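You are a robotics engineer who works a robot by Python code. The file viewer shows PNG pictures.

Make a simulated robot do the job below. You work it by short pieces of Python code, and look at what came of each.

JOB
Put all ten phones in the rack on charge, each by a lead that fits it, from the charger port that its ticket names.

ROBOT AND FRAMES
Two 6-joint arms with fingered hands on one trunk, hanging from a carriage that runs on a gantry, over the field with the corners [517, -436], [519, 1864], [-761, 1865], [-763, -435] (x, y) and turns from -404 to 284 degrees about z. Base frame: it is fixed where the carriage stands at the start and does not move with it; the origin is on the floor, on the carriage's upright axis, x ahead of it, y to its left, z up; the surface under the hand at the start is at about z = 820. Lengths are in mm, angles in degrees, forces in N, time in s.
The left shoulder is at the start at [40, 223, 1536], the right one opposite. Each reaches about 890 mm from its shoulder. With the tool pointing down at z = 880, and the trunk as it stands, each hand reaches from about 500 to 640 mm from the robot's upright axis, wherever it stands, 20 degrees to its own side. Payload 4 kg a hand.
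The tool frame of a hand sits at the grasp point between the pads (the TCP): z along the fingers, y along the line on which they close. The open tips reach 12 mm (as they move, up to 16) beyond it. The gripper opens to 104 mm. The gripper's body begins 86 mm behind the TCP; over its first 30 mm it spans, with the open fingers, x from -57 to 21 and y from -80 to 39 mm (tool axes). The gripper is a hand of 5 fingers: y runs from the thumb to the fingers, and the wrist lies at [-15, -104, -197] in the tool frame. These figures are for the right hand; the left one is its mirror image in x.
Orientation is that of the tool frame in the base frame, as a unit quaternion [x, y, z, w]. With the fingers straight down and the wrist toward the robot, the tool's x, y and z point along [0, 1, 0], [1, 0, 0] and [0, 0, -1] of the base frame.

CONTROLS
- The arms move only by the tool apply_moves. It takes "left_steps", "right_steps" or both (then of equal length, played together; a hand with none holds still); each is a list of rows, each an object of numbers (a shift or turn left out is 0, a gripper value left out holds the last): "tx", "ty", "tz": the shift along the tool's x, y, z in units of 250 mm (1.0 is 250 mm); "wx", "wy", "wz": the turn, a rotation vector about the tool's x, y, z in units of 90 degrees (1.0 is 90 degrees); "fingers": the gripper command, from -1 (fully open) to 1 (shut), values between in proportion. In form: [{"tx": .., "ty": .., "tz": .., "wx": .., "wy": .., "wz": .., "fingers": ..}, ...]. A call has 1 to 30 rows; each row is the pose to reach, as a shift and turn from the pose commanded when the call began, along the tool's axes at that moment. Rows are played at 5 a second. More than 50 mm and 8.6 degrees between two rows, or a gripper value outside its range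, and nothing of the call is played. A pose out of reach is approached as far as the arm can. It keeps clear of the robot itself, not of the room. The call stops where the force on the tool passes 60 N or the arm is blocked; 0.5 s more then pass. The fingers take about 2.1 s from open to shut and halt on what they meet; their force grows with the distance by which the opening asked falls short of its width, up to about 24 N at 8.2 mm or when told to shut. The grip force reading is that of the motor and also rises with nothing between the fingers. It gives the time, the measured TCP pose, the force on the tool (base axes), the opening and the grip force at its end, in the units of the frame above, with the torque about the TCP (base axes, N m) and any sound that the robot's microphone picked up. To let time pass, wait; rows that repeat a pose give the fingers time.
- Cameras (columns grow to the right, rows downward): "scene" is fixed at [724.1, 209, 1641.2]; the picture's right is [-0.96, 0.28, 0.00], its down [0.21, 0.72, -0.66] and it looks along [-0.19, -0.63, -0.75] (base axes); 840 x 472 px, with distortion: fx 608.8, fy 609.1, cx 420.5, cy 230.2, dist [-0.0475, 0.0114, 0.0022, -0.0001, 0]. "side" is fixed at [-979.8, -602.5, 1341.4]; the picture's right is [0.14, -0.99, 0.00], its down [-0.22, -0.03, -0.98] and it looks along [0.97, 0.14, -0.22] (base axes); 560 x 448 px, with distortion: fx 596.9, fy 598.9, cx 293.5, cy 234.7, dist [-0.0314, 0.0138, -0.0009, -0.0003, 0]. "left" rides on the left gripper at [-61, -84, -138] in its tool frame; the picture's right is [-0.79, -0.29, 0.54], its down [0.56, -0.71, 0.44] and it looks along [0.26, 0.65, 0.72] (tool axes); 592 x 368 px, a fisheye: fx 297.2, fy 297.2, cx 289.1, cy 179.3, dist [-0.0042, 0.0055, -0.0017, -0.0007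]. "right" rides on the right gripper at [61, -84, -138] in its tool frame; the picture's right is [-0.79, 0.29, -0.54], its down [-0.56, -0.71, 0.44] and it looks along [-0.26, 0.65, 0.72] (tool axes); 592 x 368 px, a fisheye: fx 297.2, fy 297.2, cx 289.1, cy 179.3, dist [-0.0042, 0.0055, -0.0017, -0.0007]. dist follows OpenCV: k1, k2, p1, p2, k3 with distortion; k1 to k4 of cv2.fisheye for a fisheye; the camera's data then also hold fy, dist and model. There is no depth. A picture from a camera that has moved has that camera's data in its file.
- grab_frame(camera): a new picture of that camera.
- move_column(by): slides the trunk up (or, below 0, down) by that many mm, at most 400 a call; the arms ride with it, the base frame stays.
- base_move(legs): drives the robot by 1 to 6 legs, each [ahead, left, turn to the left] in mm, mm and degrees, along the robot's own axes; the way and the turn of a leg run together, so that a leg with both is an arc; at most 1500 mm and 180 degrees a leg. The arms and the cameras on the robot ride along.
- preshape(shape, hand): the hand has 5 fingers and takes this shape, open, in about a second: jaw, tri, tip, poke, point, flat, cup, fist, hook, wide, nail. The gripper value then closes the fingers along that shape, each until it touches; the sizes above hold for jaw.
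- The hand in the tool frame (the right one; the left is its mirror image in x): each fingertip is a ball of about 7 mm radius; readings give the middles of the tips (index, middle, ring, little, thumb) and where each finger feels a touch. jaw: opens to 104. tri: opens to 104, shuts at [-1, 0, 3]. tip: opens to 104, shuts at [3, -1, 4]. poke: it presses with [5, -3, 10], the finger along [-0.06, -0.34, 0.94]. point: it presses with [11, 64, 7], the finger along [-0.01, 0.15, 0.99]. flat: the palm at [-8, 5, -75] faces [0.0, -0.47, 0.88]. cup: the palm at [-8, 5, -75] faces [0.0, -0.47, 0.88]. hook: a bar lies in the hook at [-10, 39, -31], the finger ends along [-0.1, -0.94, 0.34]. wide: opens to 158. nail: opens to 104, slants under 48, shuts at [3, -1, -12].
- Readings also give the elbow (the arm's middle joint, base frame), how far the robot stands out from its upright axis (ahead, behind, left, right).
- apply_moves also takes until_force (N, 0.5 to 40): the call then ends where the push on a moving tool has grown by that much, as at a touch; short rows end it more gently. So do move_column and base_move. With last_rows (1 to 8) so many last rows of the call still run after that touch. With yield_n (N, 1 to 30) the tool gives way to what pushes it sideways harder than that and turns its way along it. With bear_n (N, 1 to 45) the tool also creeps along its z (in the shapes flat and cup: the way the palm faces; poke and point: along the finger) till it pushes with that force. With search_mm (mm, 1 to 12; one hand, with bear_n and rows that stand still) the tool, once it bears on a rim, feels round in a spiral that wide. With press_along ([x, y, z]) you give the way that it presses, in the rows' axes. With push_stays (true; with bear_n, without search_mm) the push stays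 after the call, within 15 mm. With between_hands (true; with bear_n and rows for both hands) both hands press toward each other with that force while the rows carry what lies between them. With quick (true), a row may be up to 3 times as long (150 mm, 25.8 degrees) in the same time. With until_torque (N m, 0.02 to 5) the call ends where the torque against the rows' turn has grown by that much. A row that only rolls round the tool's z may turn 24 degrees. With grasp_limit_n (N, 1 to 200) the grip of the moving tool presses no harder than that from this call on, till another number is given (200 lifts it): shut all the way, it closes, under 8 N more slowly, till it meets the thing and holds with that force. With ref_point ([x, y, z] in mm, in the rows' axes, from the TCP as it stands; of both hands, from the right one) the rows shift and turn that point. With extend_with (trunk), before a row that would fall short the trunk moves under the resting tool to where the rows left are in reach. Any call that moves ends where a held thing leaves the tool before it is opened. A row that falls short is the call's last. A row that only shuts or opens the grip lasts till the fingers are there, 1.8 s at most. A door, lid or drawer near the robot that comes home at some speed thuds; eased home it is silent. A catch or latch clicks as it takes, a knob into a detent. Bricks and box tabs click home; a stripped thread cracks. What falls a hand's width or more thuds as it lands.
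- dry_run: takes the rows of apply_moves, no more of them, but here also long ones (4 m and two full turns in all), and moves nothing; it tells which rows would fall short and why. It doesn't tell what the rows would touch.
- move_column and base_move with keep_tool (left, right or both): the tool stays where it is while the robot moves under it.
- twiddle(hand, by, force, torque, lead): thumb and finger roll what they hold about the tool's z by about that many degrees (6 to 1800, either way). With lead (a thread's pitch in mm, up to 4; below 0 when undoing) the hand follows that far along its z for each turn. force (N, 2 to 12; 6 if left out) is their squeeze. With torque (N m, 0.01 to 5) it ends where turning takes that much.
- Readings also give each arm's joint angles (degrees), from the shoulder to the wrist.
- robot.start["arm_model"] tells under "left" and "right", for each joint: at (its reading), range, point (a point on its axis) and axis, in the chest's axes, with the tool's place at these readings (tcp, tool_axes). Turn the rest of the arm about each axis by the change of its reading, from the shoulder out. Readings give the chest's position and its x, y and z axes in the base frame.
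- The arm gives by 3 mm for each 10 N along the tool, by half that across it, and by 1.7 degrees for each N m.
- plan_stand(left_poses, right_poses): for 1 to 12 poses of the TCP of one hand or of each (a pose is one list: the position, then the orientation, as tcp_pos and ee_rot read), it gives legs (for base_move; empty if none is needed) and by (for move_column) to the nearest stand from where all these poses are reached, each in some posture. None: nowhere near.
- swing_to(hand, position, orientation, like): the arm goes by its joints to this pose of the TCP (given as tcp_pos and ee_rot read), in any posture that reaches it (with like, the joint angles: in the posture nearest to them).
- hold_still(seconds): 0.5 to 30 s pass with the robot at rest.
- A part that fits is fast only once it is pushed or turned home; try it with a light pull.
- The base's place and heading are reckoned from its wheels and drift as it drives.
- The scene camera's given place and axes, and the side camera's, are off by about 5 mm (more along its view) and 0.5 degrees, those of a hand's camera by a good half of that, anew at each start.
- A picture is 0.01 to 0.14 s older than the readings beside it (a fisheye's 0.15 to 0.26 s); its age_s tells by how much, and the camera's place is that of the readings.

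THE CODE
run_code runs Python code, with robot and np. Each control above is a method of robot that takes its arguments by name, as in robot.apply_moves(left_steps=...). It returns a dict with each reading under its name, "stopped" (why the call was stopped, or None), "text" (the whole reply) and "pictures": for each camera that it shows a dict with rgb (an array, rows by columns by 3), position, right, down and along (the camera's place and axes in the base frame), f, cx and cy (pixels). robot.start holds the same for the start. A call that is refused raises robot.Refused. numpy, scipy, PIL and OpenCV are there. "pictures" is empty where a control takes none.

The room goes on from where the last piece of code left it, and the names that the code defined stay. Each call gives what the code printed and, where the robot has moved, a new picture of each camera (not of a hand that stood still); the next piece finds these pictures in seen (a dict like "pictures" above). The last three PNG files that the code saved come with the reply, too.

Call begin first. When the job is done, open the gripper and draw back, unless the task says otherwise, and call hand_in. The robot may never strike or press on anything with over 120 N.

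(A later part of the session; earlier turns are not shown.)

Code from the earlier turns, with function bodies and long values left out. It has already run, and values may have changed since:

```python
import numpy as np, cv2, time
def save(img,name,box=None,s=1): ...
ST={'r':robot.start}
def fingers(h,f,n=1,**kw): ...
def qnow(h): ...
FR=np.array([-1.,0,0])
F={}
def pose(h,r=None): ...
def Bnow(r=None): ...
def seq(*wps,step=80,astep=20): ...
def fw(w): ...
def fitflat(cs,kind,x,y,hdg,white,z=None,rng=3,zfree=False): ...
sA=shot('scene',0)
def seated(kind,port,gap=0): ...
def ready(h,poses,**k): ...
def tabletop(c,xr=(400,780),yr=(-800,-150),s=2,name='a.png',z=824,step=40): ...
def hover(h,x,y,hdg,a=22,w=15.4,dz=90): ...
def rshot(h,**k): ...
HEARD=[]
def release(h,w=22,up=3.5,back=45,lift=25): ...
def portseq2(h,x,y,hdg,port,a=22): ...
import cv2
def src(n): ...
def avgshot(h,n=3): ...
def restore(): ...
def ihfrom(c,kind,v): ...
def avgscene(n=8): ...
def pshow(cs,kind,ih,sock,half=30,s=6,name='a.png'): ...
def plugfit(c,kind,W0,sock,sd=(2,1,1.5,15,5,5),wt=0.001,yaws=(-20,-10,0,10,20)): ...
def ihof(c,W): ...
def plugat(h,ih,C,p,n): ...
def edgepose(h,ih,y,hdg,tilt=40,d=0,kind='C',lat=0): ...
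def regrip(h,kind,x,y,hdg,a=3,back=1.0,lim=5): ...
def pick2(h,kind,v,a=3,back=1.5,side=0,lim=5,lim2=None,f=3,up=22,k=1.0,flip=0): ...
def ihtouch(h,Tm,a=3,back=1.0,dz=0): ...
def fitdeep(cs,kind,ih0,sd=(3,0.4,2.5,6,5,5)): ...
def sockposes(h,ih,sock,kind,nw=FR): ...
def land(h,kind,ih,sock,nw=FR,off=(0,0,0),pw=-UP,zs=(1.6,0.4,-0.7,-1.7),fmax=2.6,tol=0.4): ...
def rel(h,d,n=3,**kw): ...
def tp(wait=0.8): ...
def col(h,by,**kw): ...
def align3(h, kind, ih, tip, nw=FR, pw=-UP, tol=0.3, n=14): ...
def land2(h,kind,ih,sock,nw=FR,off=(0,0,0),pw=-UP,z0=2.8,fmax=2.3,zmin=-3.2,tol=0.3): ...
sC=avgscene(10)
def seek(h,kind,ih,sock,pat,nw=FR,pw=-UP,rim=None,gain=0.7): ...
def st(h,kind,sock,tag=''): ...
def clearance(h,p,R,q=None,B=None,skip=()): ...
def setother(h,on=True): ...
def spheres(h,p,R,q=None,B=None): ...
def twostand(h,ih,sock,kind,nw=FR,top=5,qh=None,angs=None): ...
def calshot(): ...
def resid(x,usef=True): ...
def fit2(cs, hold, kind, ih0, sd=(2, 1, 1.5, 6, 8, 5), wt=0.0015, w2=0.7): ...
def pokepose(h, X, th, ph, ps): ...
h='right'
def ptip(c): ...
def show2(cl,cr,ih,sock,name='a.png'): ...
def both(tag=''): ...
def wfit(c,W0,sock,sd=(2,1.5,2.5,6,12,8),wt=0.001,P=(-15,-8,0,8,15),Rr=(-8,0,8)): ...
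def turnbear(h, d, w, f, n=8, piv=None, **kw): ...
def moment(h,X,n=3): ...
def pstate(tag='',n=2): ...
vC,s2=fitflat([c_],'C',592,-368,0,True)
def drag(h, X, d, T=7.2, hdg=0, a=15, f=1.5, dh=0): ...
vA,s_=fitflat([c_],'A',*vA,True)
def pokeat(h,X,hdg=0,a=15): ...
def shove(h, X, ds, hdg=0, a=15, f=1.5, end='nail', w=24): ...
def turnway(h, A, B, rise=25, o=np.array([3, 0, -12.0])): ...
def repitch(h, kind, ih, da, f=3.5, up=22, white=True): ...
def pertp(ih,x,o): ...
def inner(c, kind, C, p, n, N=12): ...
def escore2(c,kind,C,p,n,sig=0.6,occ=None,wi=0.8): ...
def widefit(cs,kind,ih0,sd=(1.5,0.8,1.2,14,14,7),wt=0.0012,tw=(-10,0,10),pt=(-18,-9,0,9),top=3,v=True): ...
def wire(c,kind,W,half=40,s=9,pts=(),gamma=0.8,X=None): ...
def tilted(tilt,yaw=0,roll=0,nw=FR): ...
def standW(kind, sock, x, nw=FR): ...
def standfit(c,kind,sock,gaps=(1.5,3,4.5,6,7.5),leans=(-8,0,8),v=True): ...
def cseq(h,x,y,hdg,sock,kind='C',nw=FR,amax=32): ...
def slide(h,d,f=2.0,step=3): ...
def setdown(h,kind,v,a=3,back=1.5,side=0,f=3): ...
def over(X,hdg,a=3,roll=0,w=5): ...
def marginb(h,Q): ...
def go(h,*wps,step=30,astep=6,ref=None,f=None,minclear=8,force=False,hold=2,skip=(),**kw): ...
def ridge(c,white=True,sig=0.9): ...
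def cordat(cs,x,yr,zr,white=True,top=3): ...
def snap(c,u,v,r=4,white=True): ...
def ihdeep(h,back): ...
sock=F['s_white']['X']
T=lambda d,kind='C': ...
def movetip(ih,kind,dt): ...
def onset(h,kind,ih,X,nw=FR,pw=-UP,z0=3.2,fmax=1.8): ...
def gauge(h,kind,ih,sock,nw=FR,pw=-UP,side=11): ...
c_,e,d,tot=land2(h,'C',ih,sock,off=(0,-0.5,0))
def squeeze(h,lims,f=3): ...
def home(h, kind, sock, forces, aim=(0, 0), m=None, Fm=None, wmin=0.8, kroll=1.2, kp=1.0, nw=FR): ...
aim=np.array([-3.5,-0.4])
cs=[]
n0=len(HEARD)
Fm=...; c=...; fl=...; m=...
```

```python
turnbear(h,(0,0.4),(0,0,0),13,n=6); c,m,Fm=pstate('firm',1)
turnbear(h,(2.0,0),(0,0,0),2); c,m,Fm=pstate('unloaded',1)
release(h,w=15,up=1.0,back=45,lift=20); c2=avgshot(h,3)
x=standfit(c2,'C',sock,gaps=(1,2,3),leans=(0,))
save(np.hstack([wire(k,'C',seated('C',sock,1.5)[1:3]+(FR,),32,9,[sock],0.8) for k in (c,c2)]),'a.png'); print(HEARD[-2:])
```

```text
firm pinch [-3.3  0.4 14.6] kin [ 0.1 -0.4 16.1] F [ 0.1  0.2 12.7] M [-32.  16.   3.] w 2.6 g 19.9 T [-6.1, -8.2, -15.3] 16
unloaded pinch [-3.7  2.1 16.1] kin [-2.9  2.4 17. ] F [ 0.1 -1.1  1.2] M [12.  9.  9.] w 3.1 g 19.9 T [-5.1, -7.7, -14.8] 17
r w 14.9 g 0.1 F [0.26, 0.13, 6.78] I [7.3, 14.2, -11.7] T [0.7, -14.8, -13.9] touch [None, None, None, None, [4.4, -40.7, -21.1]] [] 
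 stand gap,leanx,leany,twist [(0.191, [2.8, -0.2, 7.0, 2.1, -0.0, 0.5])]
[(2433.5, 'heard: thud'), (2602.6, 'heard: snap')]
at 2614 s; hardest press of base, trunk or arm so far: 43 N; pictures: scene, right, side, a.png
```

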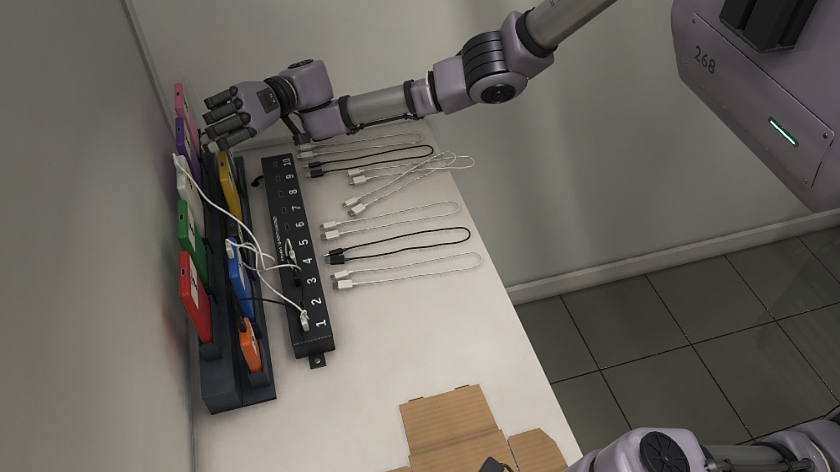

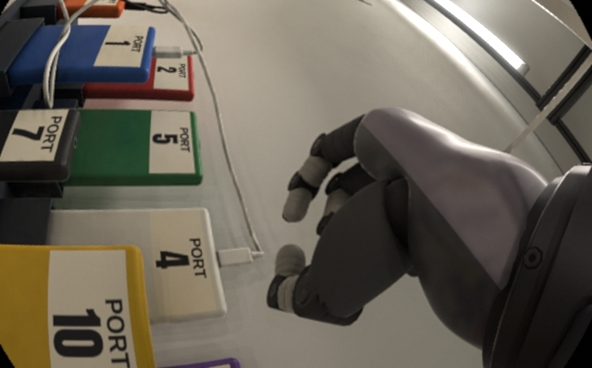

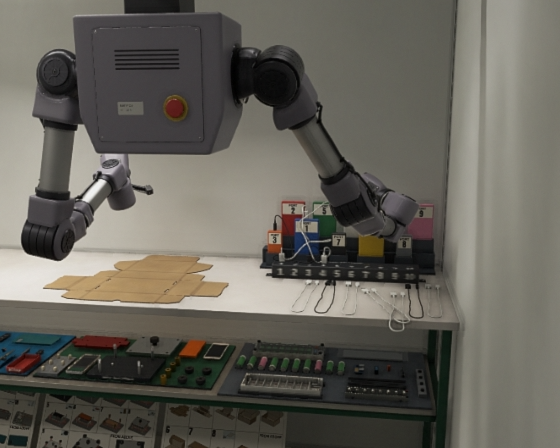

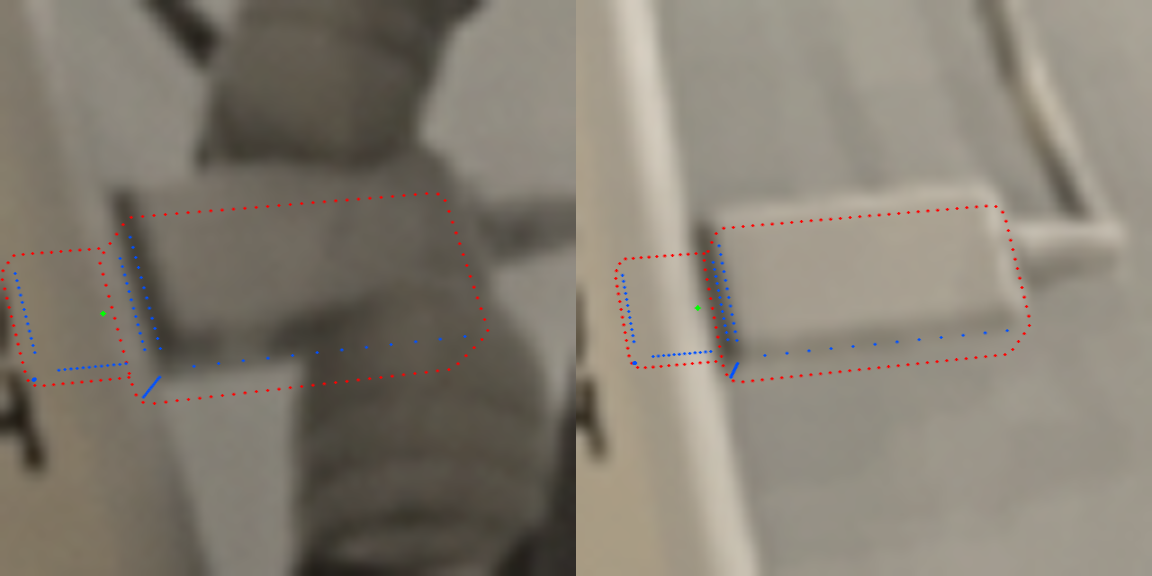

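```python
for n in ['tabletop','ortho','grid','choose','transit','goto_base','stands','hover','setother','shape','fingers','jgo']:
    try: print(src(n))
    except Exception as e: print(n,e)
p,R=pose(h); go(h,(p+[-90,0,60],R),minclear=0); print(qnow(h),Bnow())
```

```text
#68 def tabletop(c,xr=(400,780),yr=(-800,-150),s=2,name='a.png',z=824,step=40): save(grid(ortho(c,z,xr,yr,s),xr,yr,s,step),name)

#2 def ortho(c,z,xr,yr,s=3):
    # top view, +x up, +y left; s px per mm
    xs=xr[1]-np.arange(int((xr[1]-xr[0])*s))/s; ys=yr[1]-np.arange(int((yr[1]-yr[0])*s))/s
    Y,X=np.meshgrid(ys,xs); P=np.stack([X.ravel(),Y.ravel(),np.full(X.size,z)],1)
    uv=proj(c,P).reshape(X.shape+(2,)).astype(np.float32)
    return cv2.remap(c['rgb'],uv[...,0],uv[...,1],cv2.INTER_CUBIC)

#2 def grid(img,xr,yr,s,step=20):
    img=img.copy()
    for x in range(int(np.ceil(xr[0]/step))*step,int(xr[1])+1,step):
        v=int(round((xr[1]-x)*s)); cv2.line(img,(0,v),(12,v),(255,0,0),1); cv2.putText(img,str(x),(14,v+4),0,0.4,(255,0,0),1)
        for y in range(int(np.ceil(yr[0]/step))*step,int(yr[1])+1,step):
            u=int(round((yr[1]-y)*s)); cv2.circle(img,(u,v),1,(255,0,0),-1)
    for y in range(int(np.ceil(yr[0]/step))*step,int(yr[1])+1,step):
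        u=int(round((yr[1]-y)*s)); cv2.line(img,(u,0),(u,12),(255,0,0),1); cv2.putText(img,str(y),(u-16,24),0,0.4,(255,0,0),1)
    return img

#71 def choose(h,poses,keep=14,v=True,Bs=None):
    q0=qnow(h); pen=lambda o:(0 if o[5][5]*q0[5]>0 else 6)
    cur=stands(h,poses,Bnow()[None],np.vstack([q0[None],seedsfor(h)]),v=False); cur.sort(key=lambda o:-(min(o[0],25)-pen(o)))
    if cur and cur[0][0]>=keep: o=cur[0]
    else:
        out=stands(h,poses,GRID[h] if Bs is None else Bs,seedsfor(h),v=False); B0=Bnow()
        out.sort(key=lambda o:-(min(o[0],30)-pen(o)/2-np.linalg.norm(o[1][:3]-B0[:3])/150-abs(o[1][3]-B0[3])/20)); o=None
        for cand in out[:300]:
            if bodyclear(cand[1])>40 and tclear(other(h),STOW[other(h)],cand[1])>50: o=cand; break
        if o is None: raise RuntimeError('no stand (%d raw)'%len(out))
    if v: print('stand',round(o[0]),o[1],'margin',round(o[2]),'clear',round(o[3]),'q5',round(o[4]),np.round(o[5][JI]).astype(int),np.round(o[6][JI]).astype(int))
    return o[1],o[5]

#71 def transit(h,B1,q1,minc=28,dry=False):
    B0=Bnow(); B1=np.array(B1,float); q0=qnow(h); q1=np.array(q1,float); oh=other(h); qo=qnow(oh); same=np.abs(B1-B0).max()<6
    def both(hh,q,B): return np.array([clearance(hh,*armspheres(hh,q,B),q,B)[0],tclear(hh,q,B)])
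    def jl(a,b,B): return np.min([both(h,a+(b-a)*s,B) for s in np.linspace(0,1,14)[1:]],0)
    cap=np.minimum(np.minimum(both(h,q0,B0),both(h,q1,B1)),[80,60]); w0,w1,wm=q0[4:],q1[4:],(q0[4:]+q1[4:])/2
    up=lambda q,d,e:np.array([q[0]+e,q[1],0,min(q[3]+d,136),*q[4:]])
    cands=[[q0],[q1]]+[[up(q,d,e)] for q in (q0,q1,(q0+q1)/2) for d,e in ((25,5),(25,-20),(45,-30))]
    for arm in ([-30,15,0,120],[-45,20,0,125],[-10,10,0,125],[-45,45,0,110]): cands+=[[np.array([*arm,*w0]),np.array([*arm,*w1])]]
    best=None
    for i,ms in enumerate(cands):
        if any(abs(m[5])<20 for m in ms) and i>1: continue
        a=jl(q0,ms[0],B0) if i else np.array([999.,999]); b=jl(ms[-1],q1,B1) if i!=1 else np.array([999.,999])
        if len(ms)>1: a=np.minimum(a,jl(ms[0],ms[1],B0))
        for tf in ((True,) if same else (True,False)):
            L=[] if same else bpath(B0,B1,tf)
            c=np.min([a,b]+[np.minimum(np.minimum(both(h,ms[-1],B),both(oh,qo,B)),bodyclear(B)) for B in L[1:]],0)
            s=np.minimum(c,cap).sum()-(0 if i<2 else 3*len(ms))
            if best is None or s>best[0]: best=(s,c,i,ms,tf)
    s,c,i,ms,tf=best; print('transit via',i,'clear',np.round(c),'cap',np.round(cap))
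    if c[0]<min(minc,cap[0]-4) or c[1]<min(5,cap[1]-10): raise RuntimeError('transit too close')
    if dry: return
    if i:
        for m in ms: jgo(h,m)
    if not same: goto_base(B1[0],B1[1],B1[3],B1[2],tf)
    if i!=1: jgo(h,q1)
    EST[h]=None

#147 def goto_base(x,y,yaw,z=None,turn_first=True,**kw):
    assert x<=203
    for k in range(2):
        r=_gb(x,y,yaw,z,turn_first,**kw); e=Bnow()-[x,y,z if z is not None else Bnow()[2],yaw]
        if np.abs(e[:3]).max()<=12 and abs(e[3])<2: return r
        if r.get('stopped') or np.abs(e).max()>60: break
    if np.abs(e).max()>15: raise RuntimeError('base off %s %s %s'%(e,r.get('stopped'),rest(r)))
    return r

#19 def stands(h,poses,Bs,seeds,top=5,v=True):
    out=[]
    for s in seeds:
        idx=np.arange(len(Bs)); Q=np.repeat(np.array(s,float)[None],len(Bs),0); M=np.full(len(Bs),99.); C=np.full(len(Bs),999.); S5=np.full(len(Bs),99.); Q0=None
        for i,(p,R) in enumerate(poses):
            Qn,E=ikb(h,p,R,Bs[idx],Q,25 if i==0 else 10); ok=E<1.5
            if i>0: ok&=np.abs(Qn-Q).max(1)<60
            else: Q0=Qn.copy()
            M=np.minimum(M,marginb(h,Qn)); C=np.minimum(C,armclear(h,Qn,Bs[idx])); S5=np.minimum(S5,np.abs(Qn[:,5]))
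            idx,Q,M,C,S5,Q0=idx[ok],Qn[ok],M[ok],C[ok],S5[ok],Q0[ok]
            if len(idx)==0: break
        for k in range(len(idx)): out.append((min(M[k],C[k]/2,S5[k]*1.5),Bs[idx[k]],M[k],C[k],S5[k],Q0[k],Q[k]))
    out.sort(key=lambda o:-o[0])
    if v:
        for o in out[:top]: print(round(o[0]),o[1],'margin',round(o[2]),'clear',round(o[3]),'q5',round(o[4]),np.round(o[5][JI]).astype(int),np.round(o[6][JI]).astype(int))
    return out

#68 def hover(h,x,y,hdg,a=22,w=15.4,dz=90):
    g=gpose(h,(x,y,828.3),hd(hdg),UP,a,w); return (g[0]-25*hd(hdg)+[0,0,dz],g[1]),g

#204 def setother(h,on=True):
    o=other(h); OTH[h]=spheres(o,*pose(o),qnow(o),Bnow()) if on else None

#26 def shape(h,s,w):
    upd(robot.preshape(shape=s,hand=h)); SHAPE[h]=s; return fingers(h,fw(w),2)

#4 def fingers(h,f,n=1,**kw):
    return upd(robot.apply_moves(**{h+'_steps':[{'fingers':float(f)}]*n},**kw))

#71 def jgo(h,q1,**k):
    q1=np.array(q1,float); q0=qnow(h); EST[h]=None
    if q0[5]*q1[5]<0 or abs(q0[5])<14:
        sg=np.sign(q1[5]); d=q1[5]-q0[5]; sa=np.clip((-sg*20-q0[5])/d,0,1); sb=np.clip((sg*20-q0[5])/d,0,1)
        if sa>0.03: jrows(h,q0+(q1-q0)*sa)
        qb=q0+(q1-q0)*sb; cl=jline(h,qnow(h),qb,Bnow())
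        if cl<25: raise RuntimeError('swing too close %s'%cl)
        swing(h,*armspheres(h,qb,Bnow()),qb)
        if sb>0.99: return
    jrows(h,q1)

[ -1.6  38.2   0.   83.3 -29.2  48.1  12.9] [ 199.3  -172.7  1384.8     0.28]
at 2615 s; hardest press of base, trunk or arm so far: 43 N; pictures: scene, right, side
```

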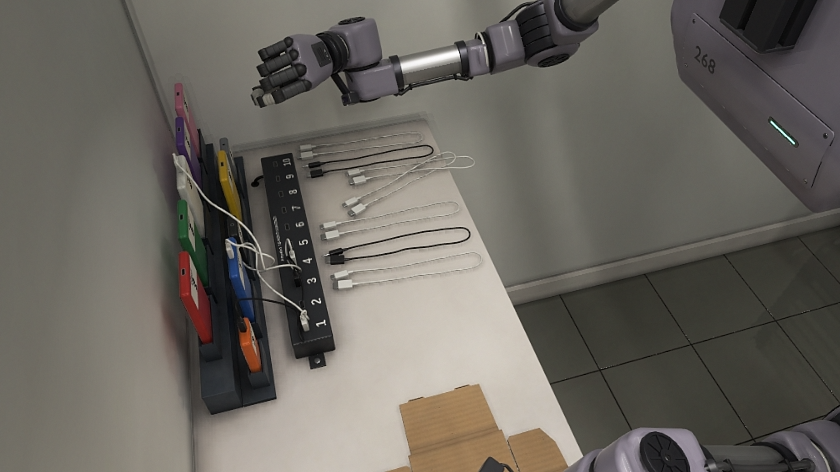

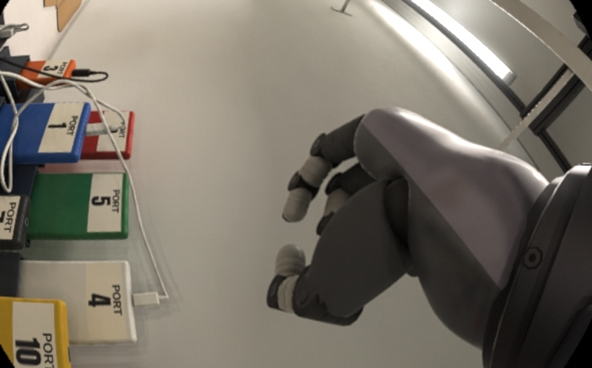

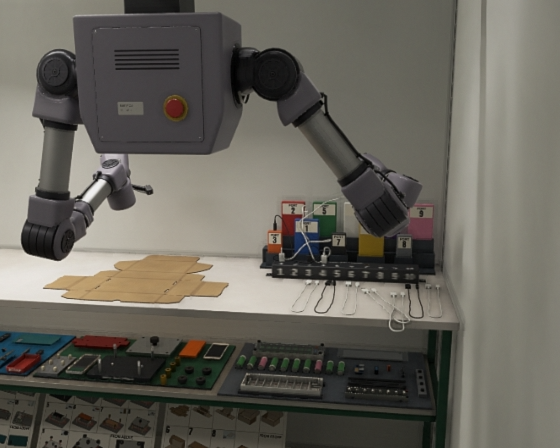

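```python
print(src('src') if 'src' in globals() else '')
c=avgscene(); im=c['rgb'][130:420,150:500]; save(cv2.resize(im,None,fx=4,fy=4,interpolation=cv2.INTER_CUBIC),'a.png')
import linecache
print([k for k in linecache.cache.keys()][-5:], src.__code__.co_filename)
```

```text
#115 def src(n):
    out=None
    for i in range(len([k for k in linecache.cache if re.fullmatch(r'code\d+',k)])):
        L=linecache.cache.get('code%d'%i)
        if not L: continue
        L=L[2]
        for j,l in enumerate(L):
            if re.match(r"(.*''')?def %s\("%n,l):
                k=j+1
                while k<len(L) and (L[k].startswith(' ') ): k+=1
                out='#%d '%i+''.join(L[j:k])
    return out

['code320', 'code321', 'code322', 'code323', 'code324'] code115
at 2615 s; hardest press of base, trunk or arm so far: 43 N; pictures: a.png
```

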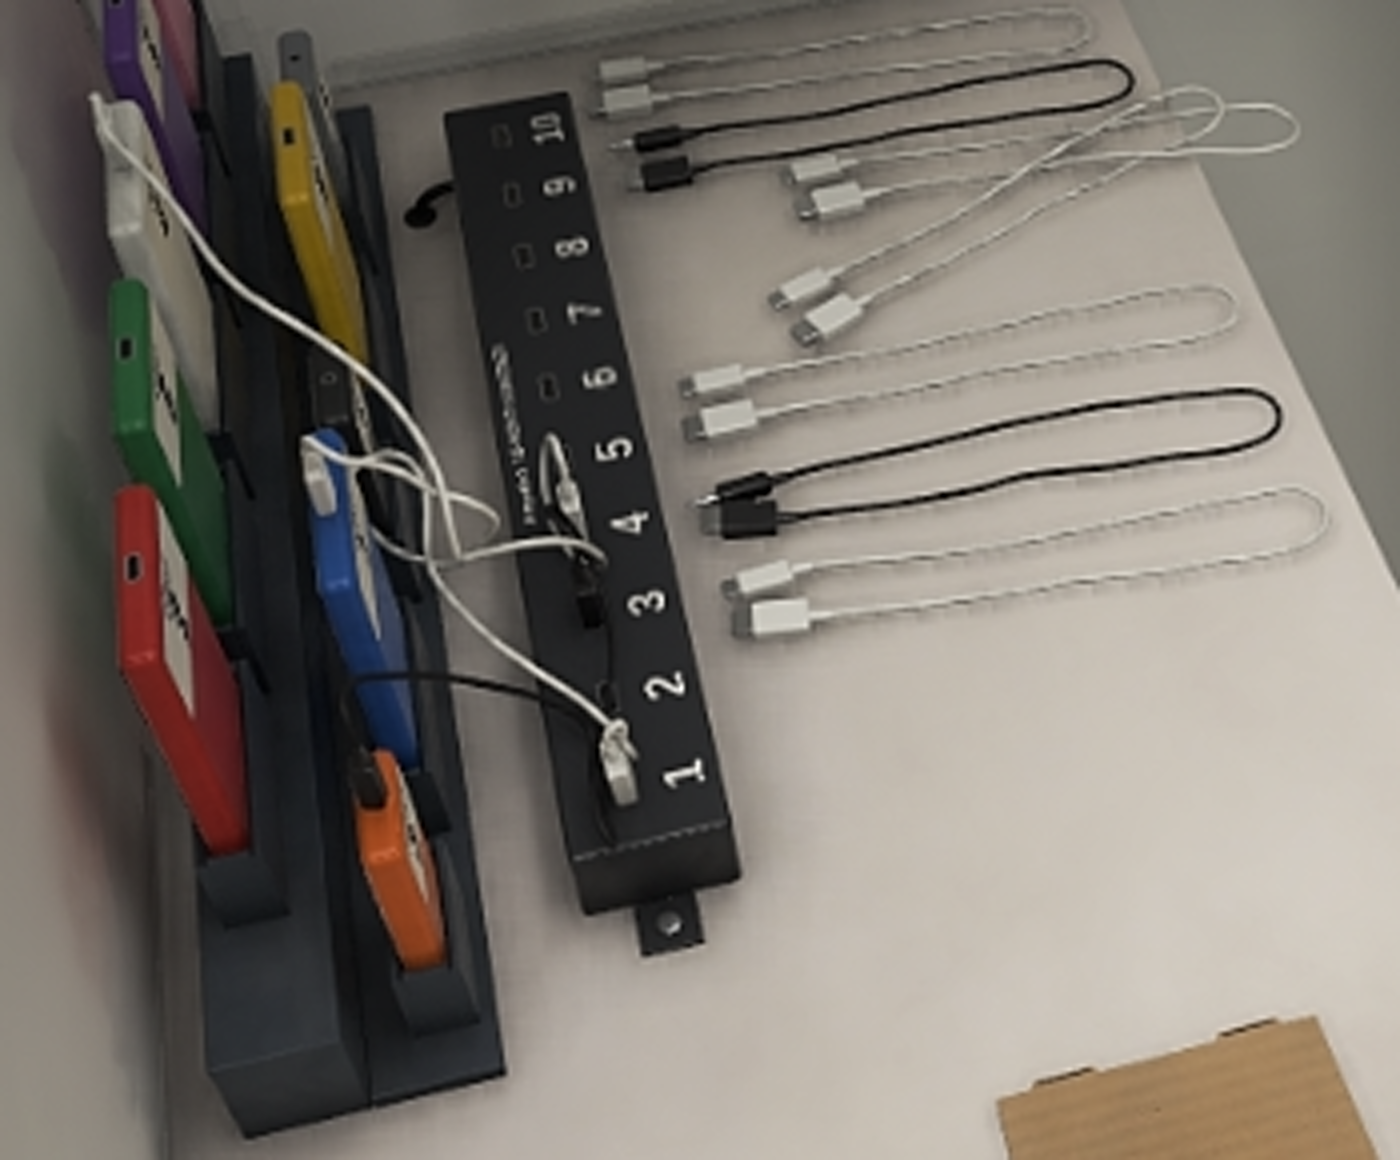

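```python
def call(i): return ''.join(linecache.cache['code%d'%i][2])
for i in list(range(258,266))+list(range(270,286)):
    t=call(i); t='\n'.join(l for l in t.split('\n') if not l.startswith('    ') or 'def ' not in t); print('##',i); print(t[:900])
```

```text
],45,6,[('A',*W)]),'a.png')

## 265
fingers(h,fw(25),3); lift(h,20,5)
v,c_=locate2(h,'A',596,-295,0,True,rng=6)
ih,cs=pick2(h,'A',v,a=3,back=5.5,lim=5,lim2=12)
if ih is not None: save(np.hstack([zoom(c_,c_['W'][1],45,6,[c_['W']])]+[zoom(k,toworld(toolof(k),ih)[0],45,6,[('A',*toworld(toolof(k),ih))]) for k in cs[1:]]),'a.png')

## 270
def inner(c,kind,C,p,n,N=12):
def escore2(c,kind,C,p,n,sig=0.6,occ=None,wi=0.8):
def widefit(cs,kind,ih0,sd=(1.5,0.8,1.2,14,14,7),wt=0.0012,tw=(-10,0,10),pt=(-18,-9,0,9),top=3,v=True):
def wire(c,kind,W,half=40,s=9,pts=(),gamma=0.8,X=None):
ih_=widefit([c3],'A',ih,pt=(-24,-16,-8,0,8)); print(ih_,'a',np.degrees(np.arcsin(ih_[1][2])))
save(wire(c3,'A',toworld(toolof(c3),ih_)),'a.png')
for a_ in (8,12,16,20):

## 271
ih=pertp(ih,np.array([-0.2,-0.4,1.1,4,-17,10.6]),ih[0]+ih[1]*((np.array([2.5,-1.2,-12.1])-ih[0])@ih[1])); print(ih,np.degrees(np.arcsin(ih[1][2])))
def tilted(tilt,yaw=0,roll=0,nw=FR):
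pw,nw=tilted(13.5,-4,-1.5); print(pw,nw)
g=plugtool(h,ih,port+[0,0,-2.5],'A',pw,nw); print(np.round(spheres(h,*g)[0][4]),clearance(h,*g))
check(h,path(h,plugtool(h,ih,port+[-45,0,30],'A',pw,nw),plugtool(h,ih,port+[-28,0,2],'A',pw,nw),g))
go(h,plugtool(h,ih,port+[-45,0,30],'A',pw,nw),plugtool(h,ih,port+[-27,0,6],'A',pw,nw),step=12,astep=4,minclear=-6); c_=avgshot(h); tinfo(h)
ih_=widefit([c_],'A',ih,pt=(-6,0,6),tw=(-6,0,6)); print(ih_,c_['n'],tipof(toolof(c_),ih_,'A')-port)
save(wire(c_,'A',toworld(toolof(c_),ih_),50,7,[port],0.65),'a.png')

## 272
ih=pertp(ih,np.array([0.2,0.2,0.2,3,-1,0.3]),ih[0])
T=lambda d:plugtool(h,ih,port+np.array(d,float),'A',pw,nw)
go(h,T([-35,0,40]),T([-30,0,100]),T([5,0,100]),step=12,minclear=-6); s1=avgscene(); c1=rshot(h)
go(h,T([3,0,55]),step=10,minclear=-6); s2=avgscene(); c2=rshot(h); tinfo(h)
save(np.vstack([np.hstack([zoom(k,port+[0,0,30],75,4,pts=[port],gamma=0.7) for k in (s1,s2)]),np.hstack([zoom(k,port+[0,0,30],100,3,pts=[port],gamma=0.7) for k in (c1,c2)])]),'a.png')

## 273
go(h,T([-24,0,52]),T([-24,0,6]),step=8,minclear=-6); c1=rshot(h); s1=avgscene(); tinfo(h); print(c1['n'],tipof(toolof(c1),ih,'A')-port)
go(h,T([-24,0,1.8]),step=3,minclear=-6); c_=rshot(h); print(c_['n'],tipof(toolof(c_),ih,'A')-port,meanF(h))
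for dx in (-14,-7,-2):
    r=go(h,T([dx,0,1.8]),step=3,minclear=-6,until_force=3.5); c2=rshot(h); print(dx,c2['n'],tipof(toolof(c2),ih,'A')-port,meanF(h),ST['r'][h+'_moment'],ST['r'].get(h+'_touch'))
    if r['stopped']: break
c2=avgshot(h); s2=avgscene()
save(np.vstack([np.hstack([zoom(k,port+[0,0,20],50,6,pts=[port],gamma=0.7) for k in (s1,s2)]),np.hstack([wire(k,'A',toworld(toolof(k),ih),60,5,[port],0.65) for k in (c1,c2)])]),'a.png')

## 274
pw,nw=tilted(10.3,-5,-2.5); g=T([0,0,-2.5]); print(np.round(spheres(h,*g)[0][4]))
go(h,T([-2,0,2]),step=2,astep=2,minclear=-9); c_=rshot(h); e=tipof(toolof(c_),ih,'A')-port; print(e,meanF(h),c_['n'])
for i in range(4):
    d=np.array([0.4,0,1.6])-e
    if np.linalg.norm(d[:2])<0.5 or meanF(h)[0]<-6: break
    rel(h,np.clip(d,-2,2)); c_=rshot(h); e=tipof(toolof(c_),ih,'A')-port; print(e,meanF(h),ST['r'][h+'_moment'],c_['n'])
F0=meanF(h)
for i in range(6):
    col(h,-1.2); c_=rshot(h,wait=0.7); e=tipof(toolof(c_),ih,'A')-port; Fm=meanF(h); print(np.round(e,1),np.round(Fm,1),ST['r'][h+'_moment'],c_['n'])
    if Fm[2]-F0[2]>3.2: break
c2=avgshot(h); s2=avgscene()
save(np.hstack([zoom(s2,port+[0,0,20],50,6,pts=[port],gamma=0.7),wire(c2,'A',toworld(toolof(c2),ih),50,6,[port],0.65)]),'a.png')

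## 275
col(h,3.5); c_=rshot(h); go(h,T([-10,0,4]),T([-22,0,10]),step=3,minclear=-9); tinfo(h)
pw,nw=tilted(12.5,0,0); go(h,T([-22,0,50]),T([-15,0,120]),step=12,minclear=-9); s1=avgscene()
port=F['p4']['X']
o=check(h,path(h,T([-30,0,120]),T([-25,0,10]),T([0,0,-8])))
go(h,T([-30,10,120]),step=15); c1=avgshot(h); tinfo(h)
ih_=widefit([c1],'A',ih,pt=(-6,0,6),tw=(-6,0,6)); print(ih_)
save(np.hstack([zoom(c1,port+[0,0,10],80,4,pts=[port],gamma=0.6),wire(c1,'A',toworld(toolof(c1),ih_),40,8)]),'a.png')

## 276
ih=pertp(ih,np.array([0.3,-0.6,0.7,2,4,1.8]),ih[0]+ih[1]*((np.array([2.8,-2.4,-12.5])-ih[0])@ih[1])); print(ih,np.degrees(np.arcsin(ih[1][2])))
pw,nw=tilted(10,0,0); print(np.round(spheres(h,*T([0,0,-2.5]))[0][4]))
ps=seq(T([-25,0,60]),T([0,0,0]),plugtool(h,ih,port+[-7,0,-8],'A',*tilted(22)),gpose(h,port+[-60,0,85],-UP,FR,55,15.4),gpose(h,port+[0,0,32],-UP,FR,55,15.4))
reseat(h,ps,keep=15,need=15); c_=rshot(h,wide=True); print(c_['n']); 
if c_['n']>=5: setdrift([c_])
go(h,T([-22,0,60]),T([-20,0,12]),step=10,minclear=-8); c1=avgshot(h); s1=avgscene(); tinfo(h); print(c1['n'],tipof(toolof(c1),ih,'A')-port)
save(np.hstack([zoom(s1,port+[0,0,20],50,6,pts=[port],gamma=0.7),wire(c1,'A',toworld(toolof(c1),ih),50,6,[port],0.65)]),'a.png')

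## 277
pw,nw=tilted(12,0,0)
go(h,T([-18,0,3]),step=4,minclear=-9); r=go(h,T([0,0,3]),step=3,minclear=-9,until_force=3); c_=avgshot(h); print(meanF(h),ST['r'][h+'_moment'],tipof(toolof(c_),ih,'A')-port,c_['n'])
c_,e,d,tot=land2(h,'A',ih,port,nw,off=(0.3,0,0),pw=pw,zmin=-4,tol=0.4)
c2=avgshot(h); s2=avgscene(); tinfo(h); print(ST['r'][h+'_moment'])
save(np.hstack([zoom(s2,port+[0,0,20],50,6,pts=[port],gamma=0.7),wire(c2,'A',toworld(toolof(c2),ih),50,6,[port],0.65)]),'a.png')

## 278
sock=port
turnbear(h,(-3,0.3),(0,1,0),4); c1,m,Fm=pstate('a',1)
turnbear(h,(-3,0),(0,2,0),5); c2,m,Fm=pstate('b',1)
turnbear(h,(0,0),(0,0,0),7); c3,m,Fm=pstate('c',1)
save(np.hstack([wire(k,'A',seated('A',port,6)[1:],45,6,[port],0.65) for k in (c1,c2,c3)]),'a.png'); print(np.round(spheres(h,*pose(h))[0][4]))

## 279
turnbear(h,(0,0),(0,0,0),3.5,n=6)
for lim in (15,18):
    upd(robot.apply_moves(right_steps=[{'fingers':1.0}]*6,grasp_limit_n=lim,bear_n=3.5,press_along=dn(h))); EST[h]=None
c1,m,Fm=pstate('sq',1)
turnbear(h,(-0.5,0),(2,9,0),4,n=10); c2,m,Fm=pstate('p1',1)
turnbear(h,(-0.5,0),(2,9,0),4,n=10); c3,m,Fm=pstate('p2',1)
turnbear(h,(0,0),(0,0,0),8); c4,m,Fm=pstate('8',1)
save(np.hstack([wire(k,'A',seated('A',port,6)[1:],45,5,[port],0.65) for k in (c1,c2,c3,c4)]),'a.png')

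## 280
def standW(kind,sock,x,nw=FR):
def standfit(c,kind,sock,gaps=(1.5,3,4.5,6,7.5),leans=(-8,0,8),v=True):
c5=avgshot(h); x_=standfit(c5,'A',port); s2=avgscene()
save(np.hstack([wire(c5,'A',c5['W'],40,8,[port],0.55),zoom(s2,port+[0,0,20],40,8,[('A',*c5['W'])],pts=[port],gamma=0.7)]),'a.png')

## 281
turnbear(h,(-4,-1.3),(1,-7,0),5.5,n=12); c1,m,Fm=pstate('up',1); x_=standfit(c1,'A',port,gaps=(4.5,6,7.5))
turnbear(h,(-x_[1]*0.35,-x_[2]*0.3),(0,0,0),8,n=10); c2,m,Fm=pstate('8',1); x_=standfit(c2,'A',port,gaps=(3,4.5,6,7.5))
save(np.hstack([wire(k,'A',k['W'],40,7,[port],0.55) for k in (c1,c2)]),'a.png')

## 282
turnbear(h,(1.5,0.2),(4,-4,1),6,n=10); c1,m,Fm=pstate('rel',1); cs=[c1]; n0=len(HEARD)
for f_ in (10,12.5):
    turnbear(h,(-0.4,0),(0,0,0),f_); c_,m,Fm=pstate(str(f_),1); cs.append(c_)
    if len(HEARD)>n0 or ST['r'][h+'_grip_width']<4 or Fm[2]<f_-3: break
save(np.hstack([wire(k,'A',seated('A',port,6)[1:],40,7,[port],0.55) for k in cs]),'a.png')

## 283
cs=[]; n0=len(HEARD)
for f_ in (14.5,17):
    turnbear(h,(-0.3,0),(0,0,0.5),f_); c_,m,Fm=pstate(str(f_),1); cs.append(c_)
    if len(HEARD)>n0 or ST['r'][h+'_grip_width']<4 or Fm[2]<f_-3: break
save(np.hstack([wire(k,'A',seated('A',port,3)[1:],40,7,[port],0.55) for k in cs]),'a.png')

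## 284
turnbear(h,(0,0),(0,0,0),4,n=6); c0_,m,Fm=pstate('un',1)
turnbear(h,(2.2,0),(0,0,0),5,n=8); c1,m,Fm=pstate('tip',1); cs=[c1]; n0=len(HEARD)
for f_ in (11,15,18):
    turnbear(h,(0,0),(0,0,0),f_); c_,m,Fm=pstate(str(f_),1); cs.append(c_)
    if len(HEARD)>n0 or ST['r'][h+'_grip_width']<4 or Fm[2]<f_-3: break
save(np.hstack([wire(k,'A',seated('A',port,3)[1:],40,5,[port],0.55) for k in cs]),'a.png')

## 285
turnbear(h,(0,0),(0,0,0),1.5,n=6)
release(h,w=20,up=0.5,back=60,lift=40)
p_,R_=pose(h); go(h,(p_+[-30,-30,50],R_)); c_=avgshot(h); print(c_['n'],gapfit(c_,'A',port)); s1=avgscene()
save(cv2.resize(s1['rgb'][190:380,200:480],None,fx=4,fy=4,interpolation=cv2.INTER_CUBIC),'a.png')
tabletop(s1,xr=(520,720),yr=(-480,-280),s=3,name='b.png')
at 2615 s; hardest press of base, trunk or arm so far: 43 N; pictures: none, as the robot has not moved
```

```python
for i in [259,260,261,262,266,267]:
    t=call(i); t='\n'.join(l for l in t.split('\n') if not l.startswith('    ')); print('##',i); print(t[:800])
print(src('reseat')); print(src('clearance')); print(src('spheres')); print(src('check')); print(src('fitflat')); print(src('tshot')); print(src('register'))
```

```text
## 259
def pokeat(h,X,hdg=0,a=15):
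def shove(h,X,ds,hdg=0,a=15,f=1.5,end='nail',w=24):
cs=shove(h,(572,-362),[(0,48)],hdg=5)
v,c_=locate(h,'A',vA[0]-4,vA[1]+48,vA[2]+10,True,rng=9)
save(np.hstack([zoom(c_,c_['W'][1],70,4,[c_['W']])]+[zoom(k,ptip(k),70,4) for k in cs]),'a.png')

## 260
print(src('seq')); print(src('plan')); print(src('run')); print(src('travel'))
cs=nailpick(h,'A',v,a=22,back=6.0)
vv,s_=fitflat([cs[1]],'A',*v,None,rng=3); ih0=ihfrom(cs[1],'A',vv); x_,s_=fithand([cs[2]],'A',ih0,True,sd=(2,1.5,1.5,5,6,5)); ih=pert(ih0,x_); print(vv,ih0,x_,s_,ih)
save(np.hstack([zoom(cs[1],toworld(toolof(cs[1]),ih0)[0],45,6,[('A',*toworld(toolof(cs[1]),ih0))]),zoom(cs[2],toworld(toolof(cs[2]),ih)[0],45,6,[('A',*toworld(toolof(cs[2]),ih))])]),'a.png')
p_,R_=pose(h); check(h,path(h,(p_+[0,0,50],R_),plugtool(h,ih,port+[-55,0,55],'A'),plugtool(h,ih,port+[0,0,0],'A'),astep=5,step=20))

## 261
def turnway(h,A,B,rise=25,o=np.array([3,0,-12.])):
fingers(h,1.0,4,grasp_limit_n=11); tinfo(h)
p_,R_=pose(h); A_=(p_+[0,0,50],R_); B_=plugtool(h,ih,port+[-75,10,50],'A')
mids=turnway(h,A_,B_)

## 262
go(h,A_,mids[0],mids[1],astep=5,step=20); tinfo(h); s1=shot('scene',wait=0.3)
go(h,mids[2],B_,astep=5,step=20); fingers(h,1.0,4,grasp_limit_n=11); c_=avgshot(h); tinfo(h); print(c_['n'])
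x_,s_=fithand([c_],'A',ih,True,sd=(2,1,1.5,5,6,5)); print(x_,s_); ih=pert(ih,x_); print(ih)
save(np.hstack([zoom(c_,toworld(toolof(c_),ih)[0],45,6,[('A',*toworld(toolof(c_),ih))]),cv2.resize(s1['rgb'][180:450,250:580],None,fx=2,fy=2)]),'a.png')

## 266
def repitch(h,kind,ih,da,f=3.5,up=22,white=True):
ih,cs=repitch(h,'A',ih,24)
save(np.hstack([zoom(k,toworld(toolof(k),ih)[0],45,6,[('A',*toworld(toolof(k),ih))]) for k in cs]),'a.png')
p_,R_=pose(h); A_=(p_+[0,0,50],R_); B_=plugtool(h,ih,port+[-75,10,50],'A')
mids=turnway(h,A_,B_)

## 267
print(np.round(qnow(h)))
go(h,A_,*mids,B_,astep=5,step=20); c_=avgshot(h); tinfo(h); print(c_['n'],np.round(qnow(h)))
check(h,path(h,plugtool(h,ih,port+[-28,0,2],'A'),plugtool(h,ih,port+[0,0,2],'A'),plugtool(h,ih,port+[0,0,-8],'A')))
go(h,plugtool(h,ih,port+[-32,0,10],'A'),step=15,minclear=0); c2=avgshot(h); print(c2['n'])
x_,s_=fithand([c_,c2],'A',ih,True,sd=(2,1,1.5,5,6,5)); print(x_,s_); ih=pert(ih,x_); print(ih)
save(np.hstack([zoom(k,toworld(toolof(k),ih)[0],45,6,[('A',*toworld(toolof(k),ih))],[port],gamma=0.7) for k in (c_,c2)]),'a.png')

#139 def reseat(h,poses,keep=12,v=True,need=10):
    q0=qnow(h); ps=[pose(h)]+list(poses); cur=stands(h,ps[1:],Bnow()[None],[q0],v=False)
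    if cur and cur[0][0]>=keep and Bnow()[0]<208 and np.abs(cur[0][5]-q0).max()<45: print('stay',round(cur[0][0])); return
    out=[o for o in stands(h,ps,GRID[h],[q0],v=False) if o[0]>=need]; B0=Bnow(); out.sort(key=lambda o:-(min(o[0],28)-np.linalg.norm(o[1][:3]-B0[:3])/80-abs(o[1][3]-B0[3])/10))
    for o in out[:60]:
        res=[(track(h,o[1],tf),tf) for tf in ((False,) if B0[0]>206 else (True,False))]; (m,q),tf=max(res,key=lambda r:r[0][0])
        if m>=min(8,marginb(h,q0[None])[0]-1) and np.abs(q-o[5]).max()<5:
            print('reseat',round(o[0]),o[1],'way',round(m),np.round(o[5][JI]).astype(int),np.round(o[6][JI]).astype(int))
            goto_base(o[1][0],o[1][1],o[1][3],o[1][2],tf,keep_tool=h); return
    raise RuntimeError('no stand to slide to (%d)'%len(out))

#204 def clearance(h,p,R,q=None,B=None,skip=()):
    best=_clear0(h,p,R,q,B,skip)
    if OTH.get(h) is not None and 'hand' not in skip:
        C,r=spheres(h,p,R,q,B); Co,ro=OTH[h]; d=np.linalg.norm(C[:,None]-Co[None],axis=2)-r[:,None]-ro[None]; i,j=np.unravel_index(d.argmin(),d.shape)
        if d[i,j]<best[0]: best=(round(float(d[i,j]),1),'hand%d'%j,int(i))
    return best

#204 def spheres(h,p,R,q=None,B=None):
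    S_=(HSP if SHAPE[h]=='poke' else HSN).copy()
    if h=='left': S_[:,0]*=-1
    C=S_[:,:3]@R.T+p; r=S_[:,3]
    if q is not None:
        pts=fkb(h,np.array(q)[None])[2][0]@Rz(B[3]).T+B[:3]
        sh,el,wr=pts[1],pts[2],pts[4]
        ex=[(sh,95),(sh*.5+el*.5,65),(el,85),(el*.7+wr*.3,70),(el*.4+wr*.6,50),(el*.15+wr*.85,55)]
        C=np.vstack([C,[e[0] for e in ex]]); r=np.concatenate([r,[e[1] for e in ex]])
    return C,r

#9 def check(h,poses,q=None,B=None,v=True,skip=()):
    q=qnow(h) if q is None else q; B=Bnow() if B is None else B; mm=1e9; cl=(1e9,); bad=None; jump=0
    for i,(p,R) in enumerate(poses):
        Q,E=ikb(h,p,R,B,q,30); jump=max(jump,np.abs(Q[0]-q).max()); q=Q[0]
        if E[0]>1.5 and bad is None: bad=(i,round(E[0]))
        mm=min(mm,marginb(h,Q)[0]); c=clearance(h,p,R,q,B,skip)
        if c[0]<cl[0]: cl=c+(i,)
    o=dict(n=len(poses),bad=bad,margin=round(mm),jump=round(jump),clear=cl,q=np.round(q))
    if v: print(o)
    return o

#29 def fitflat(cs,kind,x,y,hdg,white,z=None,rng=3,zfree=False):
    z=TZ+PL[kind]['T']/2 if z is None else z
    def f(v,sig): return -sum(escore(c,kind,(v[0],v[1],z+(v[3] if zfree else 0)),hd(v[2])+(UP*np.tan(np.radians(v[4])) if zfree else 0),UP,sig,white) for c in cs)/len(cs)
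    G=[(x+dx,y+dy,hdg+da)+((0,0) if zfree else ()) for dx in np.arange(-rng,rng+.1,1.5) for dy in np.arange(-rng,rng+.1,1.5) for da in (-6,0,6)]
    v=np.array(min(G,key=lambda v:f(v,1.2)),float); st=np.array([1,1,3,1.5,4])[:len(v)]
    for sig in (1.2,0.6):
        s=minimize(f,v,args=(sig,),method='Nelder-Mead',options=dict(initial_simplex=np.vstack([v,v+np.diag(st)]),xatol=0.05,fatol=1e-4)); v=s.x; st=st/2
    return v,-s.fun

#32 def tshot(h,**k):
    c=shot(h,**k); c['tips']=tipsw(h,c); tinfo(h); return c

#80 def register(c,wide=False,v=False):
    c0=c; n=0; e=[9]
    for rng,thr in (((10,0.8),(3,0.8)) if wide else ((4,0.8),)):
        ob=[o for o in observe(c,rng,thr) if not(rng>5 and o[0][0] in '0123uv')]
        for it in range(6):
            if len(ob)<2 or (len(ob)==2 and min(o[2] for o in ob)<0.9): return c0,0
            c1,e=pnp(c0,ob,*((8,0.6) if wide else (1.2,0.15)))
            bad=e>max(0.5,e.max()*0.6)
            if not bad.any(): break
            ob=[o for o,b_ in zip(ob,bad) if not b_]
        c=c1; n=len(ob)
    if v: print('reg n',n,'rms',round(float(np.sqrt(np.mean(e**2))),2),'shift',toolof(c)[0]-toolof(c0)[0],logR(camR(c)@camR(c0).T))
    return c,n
at 2615 s; hardest press of base, trunk or arm so far: 43 N; pictures: none, as the robot has not moved
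```

```python
DONE=['orange','blue','white']
port=F['p5']['X']; fingers(h,fw(24),2)
ps=seq(hover(h,650,-425,0,15,dz=110)[0],hover(h,645,-425,0,15)[1],hover(h,645,-330,0,15)[1])+portseq2(h,660,-330,0,port,a=8)
c_=ready(h,ps); c_=avgshot(h); s1=avgscene(); print(c_['n'])
vA,sA=fitflat([c_],'A',664,-415,0,True,rng=4); vC,sC=fitflat([c_],'C',670,-435,0,True,rng=4); print(vA,sA,vC,sC)
tabletop(c_,xr=(560,720),yr=(-540,-320),s=5,step=20)
```

```text
Traceback (most recent call last):
  File "code328", line 4, in <module>
    c_=ready(h,ps); c_=avgshot(h); s1=avgscene(); print(c_['n'])
RuntimeError: no stand (0 raw)
at 2616 s; hardest press of base, trunk or arm so far: 43 N; pictures: scene, right, side
```

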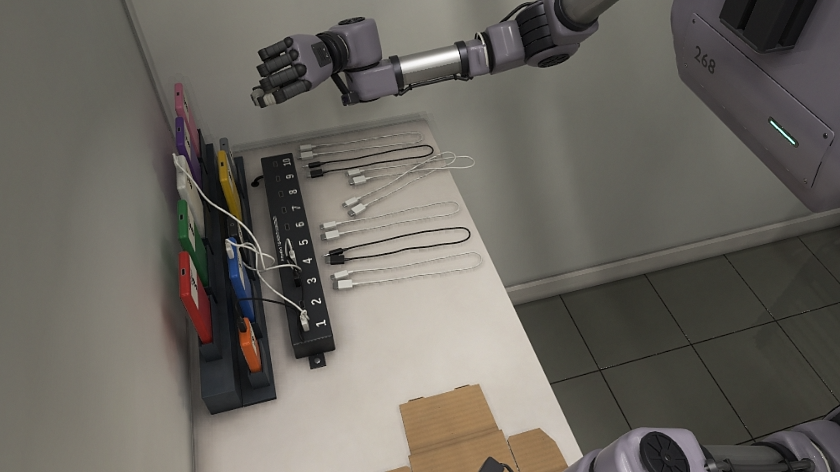

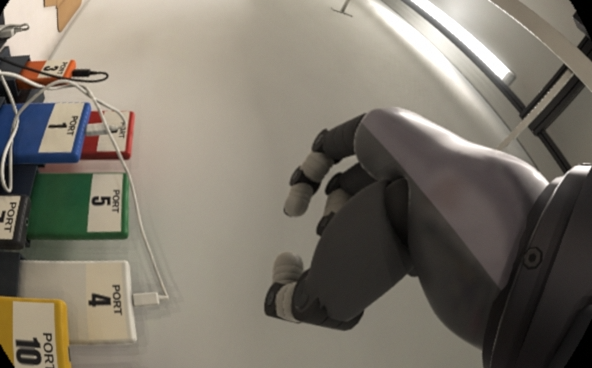

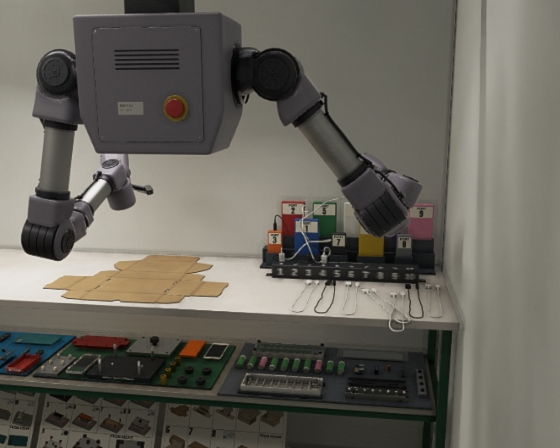

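```python
print(src('seq'))
ps=seq(hover(h,650,-425,0,15,dz=110)[0],hover(h,645,-455,0,15)[1],hover(h,645,-330,0,15)[1],over((660,-330,828),10),over((660,-330,900),10))
c_=ready(h,ps); c_=avgshot(h); s1=avgscene(); print(c_['n'],np.round(qnow(h)))
vA,sA=fitflat([c_],'A',664,-415,0,True,rng=4); vC,sC=fitflat([c_],'C',670,-435,0,True,rng=4); print(vA,sA,vC,sC)
tabletop(c_,xr=(560,720),yr=(-540,-320),s=5,step=20)
```

```text
#19 def seq(*wps,step=80,astep=20):
    out=[wps[0]]
    for a_,b_ in zip(wps[:-1],wps[1:]): out+=interp(a_[0],a_[1],b_[0],b_[1],step,astep)
    return out

stand 32 [ 200.  130. 1490.   10.] margin 32 clear 166 q5 45 [-12  33  81  -5 -74 125] [  3  19  69 -17 -81 111]
transit via 13 clear [86. 56.] cap [65. 59.]
reg n 20 rms 0.16 shift [ 2.19 -0.57  0.86] [-0.   -0.15  0.07]
drift yaw -0.04 at work [ 1.05 -0.67  0.  ]
19 [-12.  32.   0.  82.  -6. -75. 125.]
[ 666.67 -412.55   -8.72] 0.4187201620959599 [ 669.2  -435.54    4.82] 0.3962712020960149
at 2636 s; hardest press of base, trunk or arm so far: 43 N; pictures: scene, right, left, side, a.png
```

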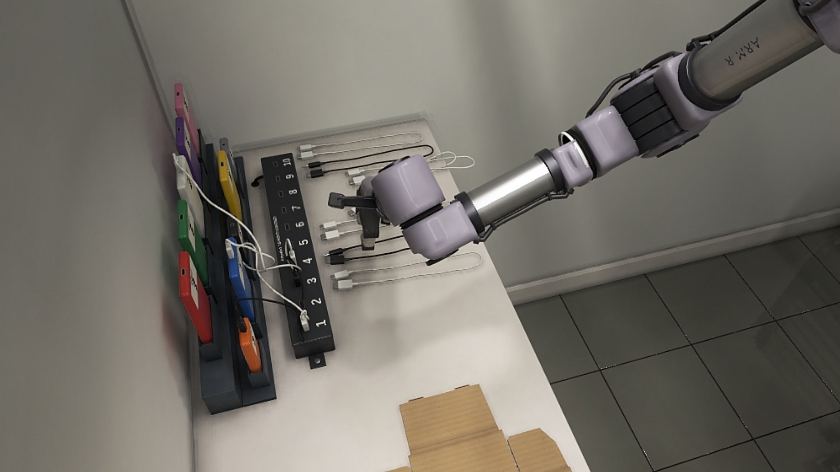

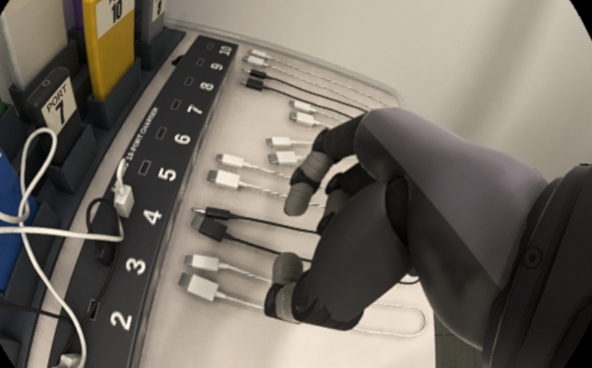

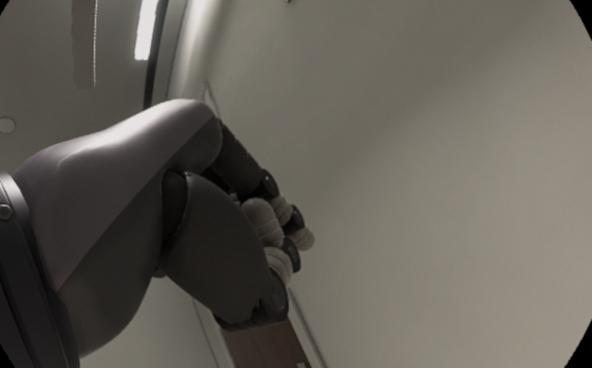

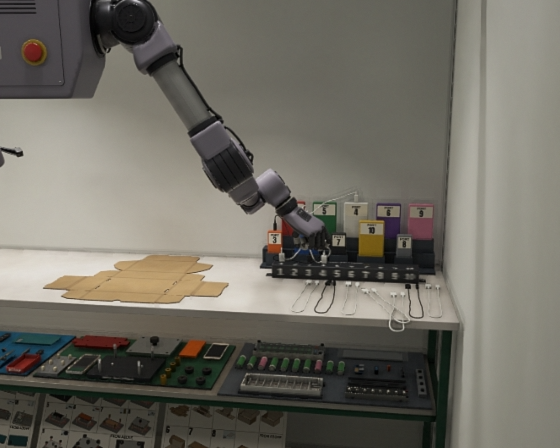

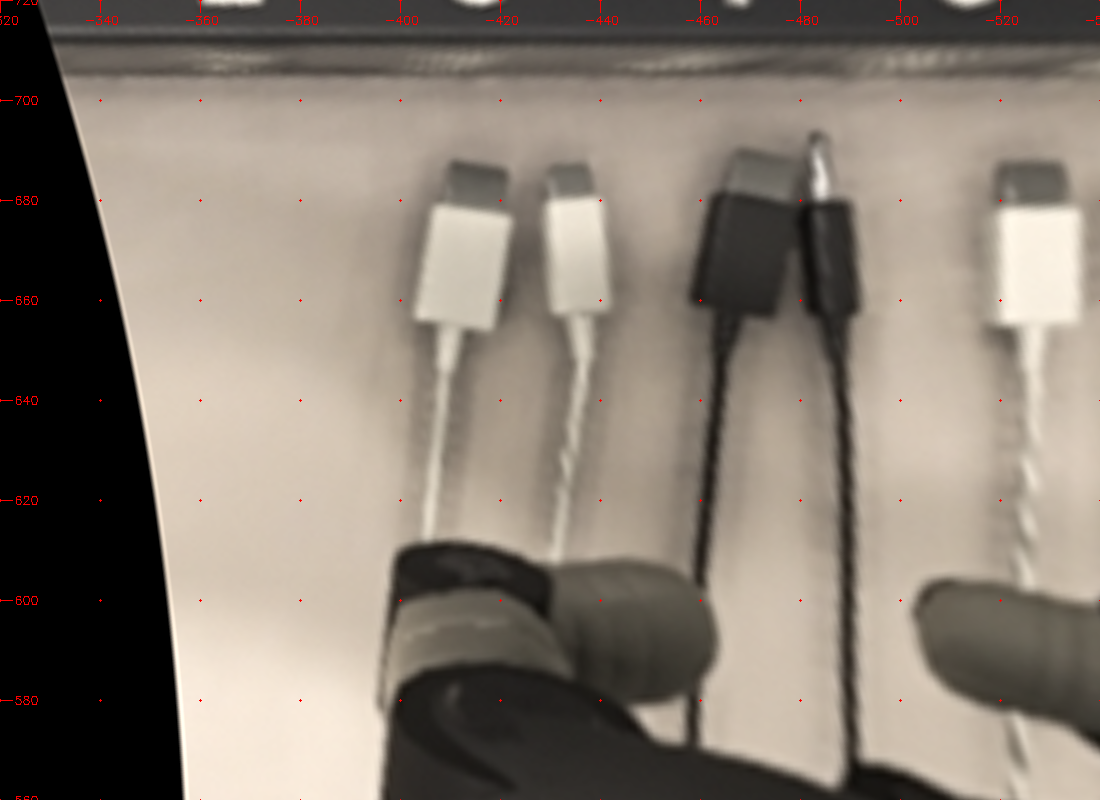

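```python
cs=shove(h,(647,-423),[(0,52)],hdg=0,end=None)
p_,R_=pose(h); go(h,(p_+[-35,-10,25],R_)); c_=rshot(h)
tabletop(c_,xr=(560,720),yr=(-500,-280),s=4,step=20)
```

```text
on [ 647.6 -423.   828.5] [-0.1  -0.01  0.11] 7
 at [ 647.7 -370.8  828.7] [ 0.02 -0.21  0.48]
at 2654 s; hardest press of base, trunk or arm so far: 43 N; pictures: scene, right, side, a.png
```

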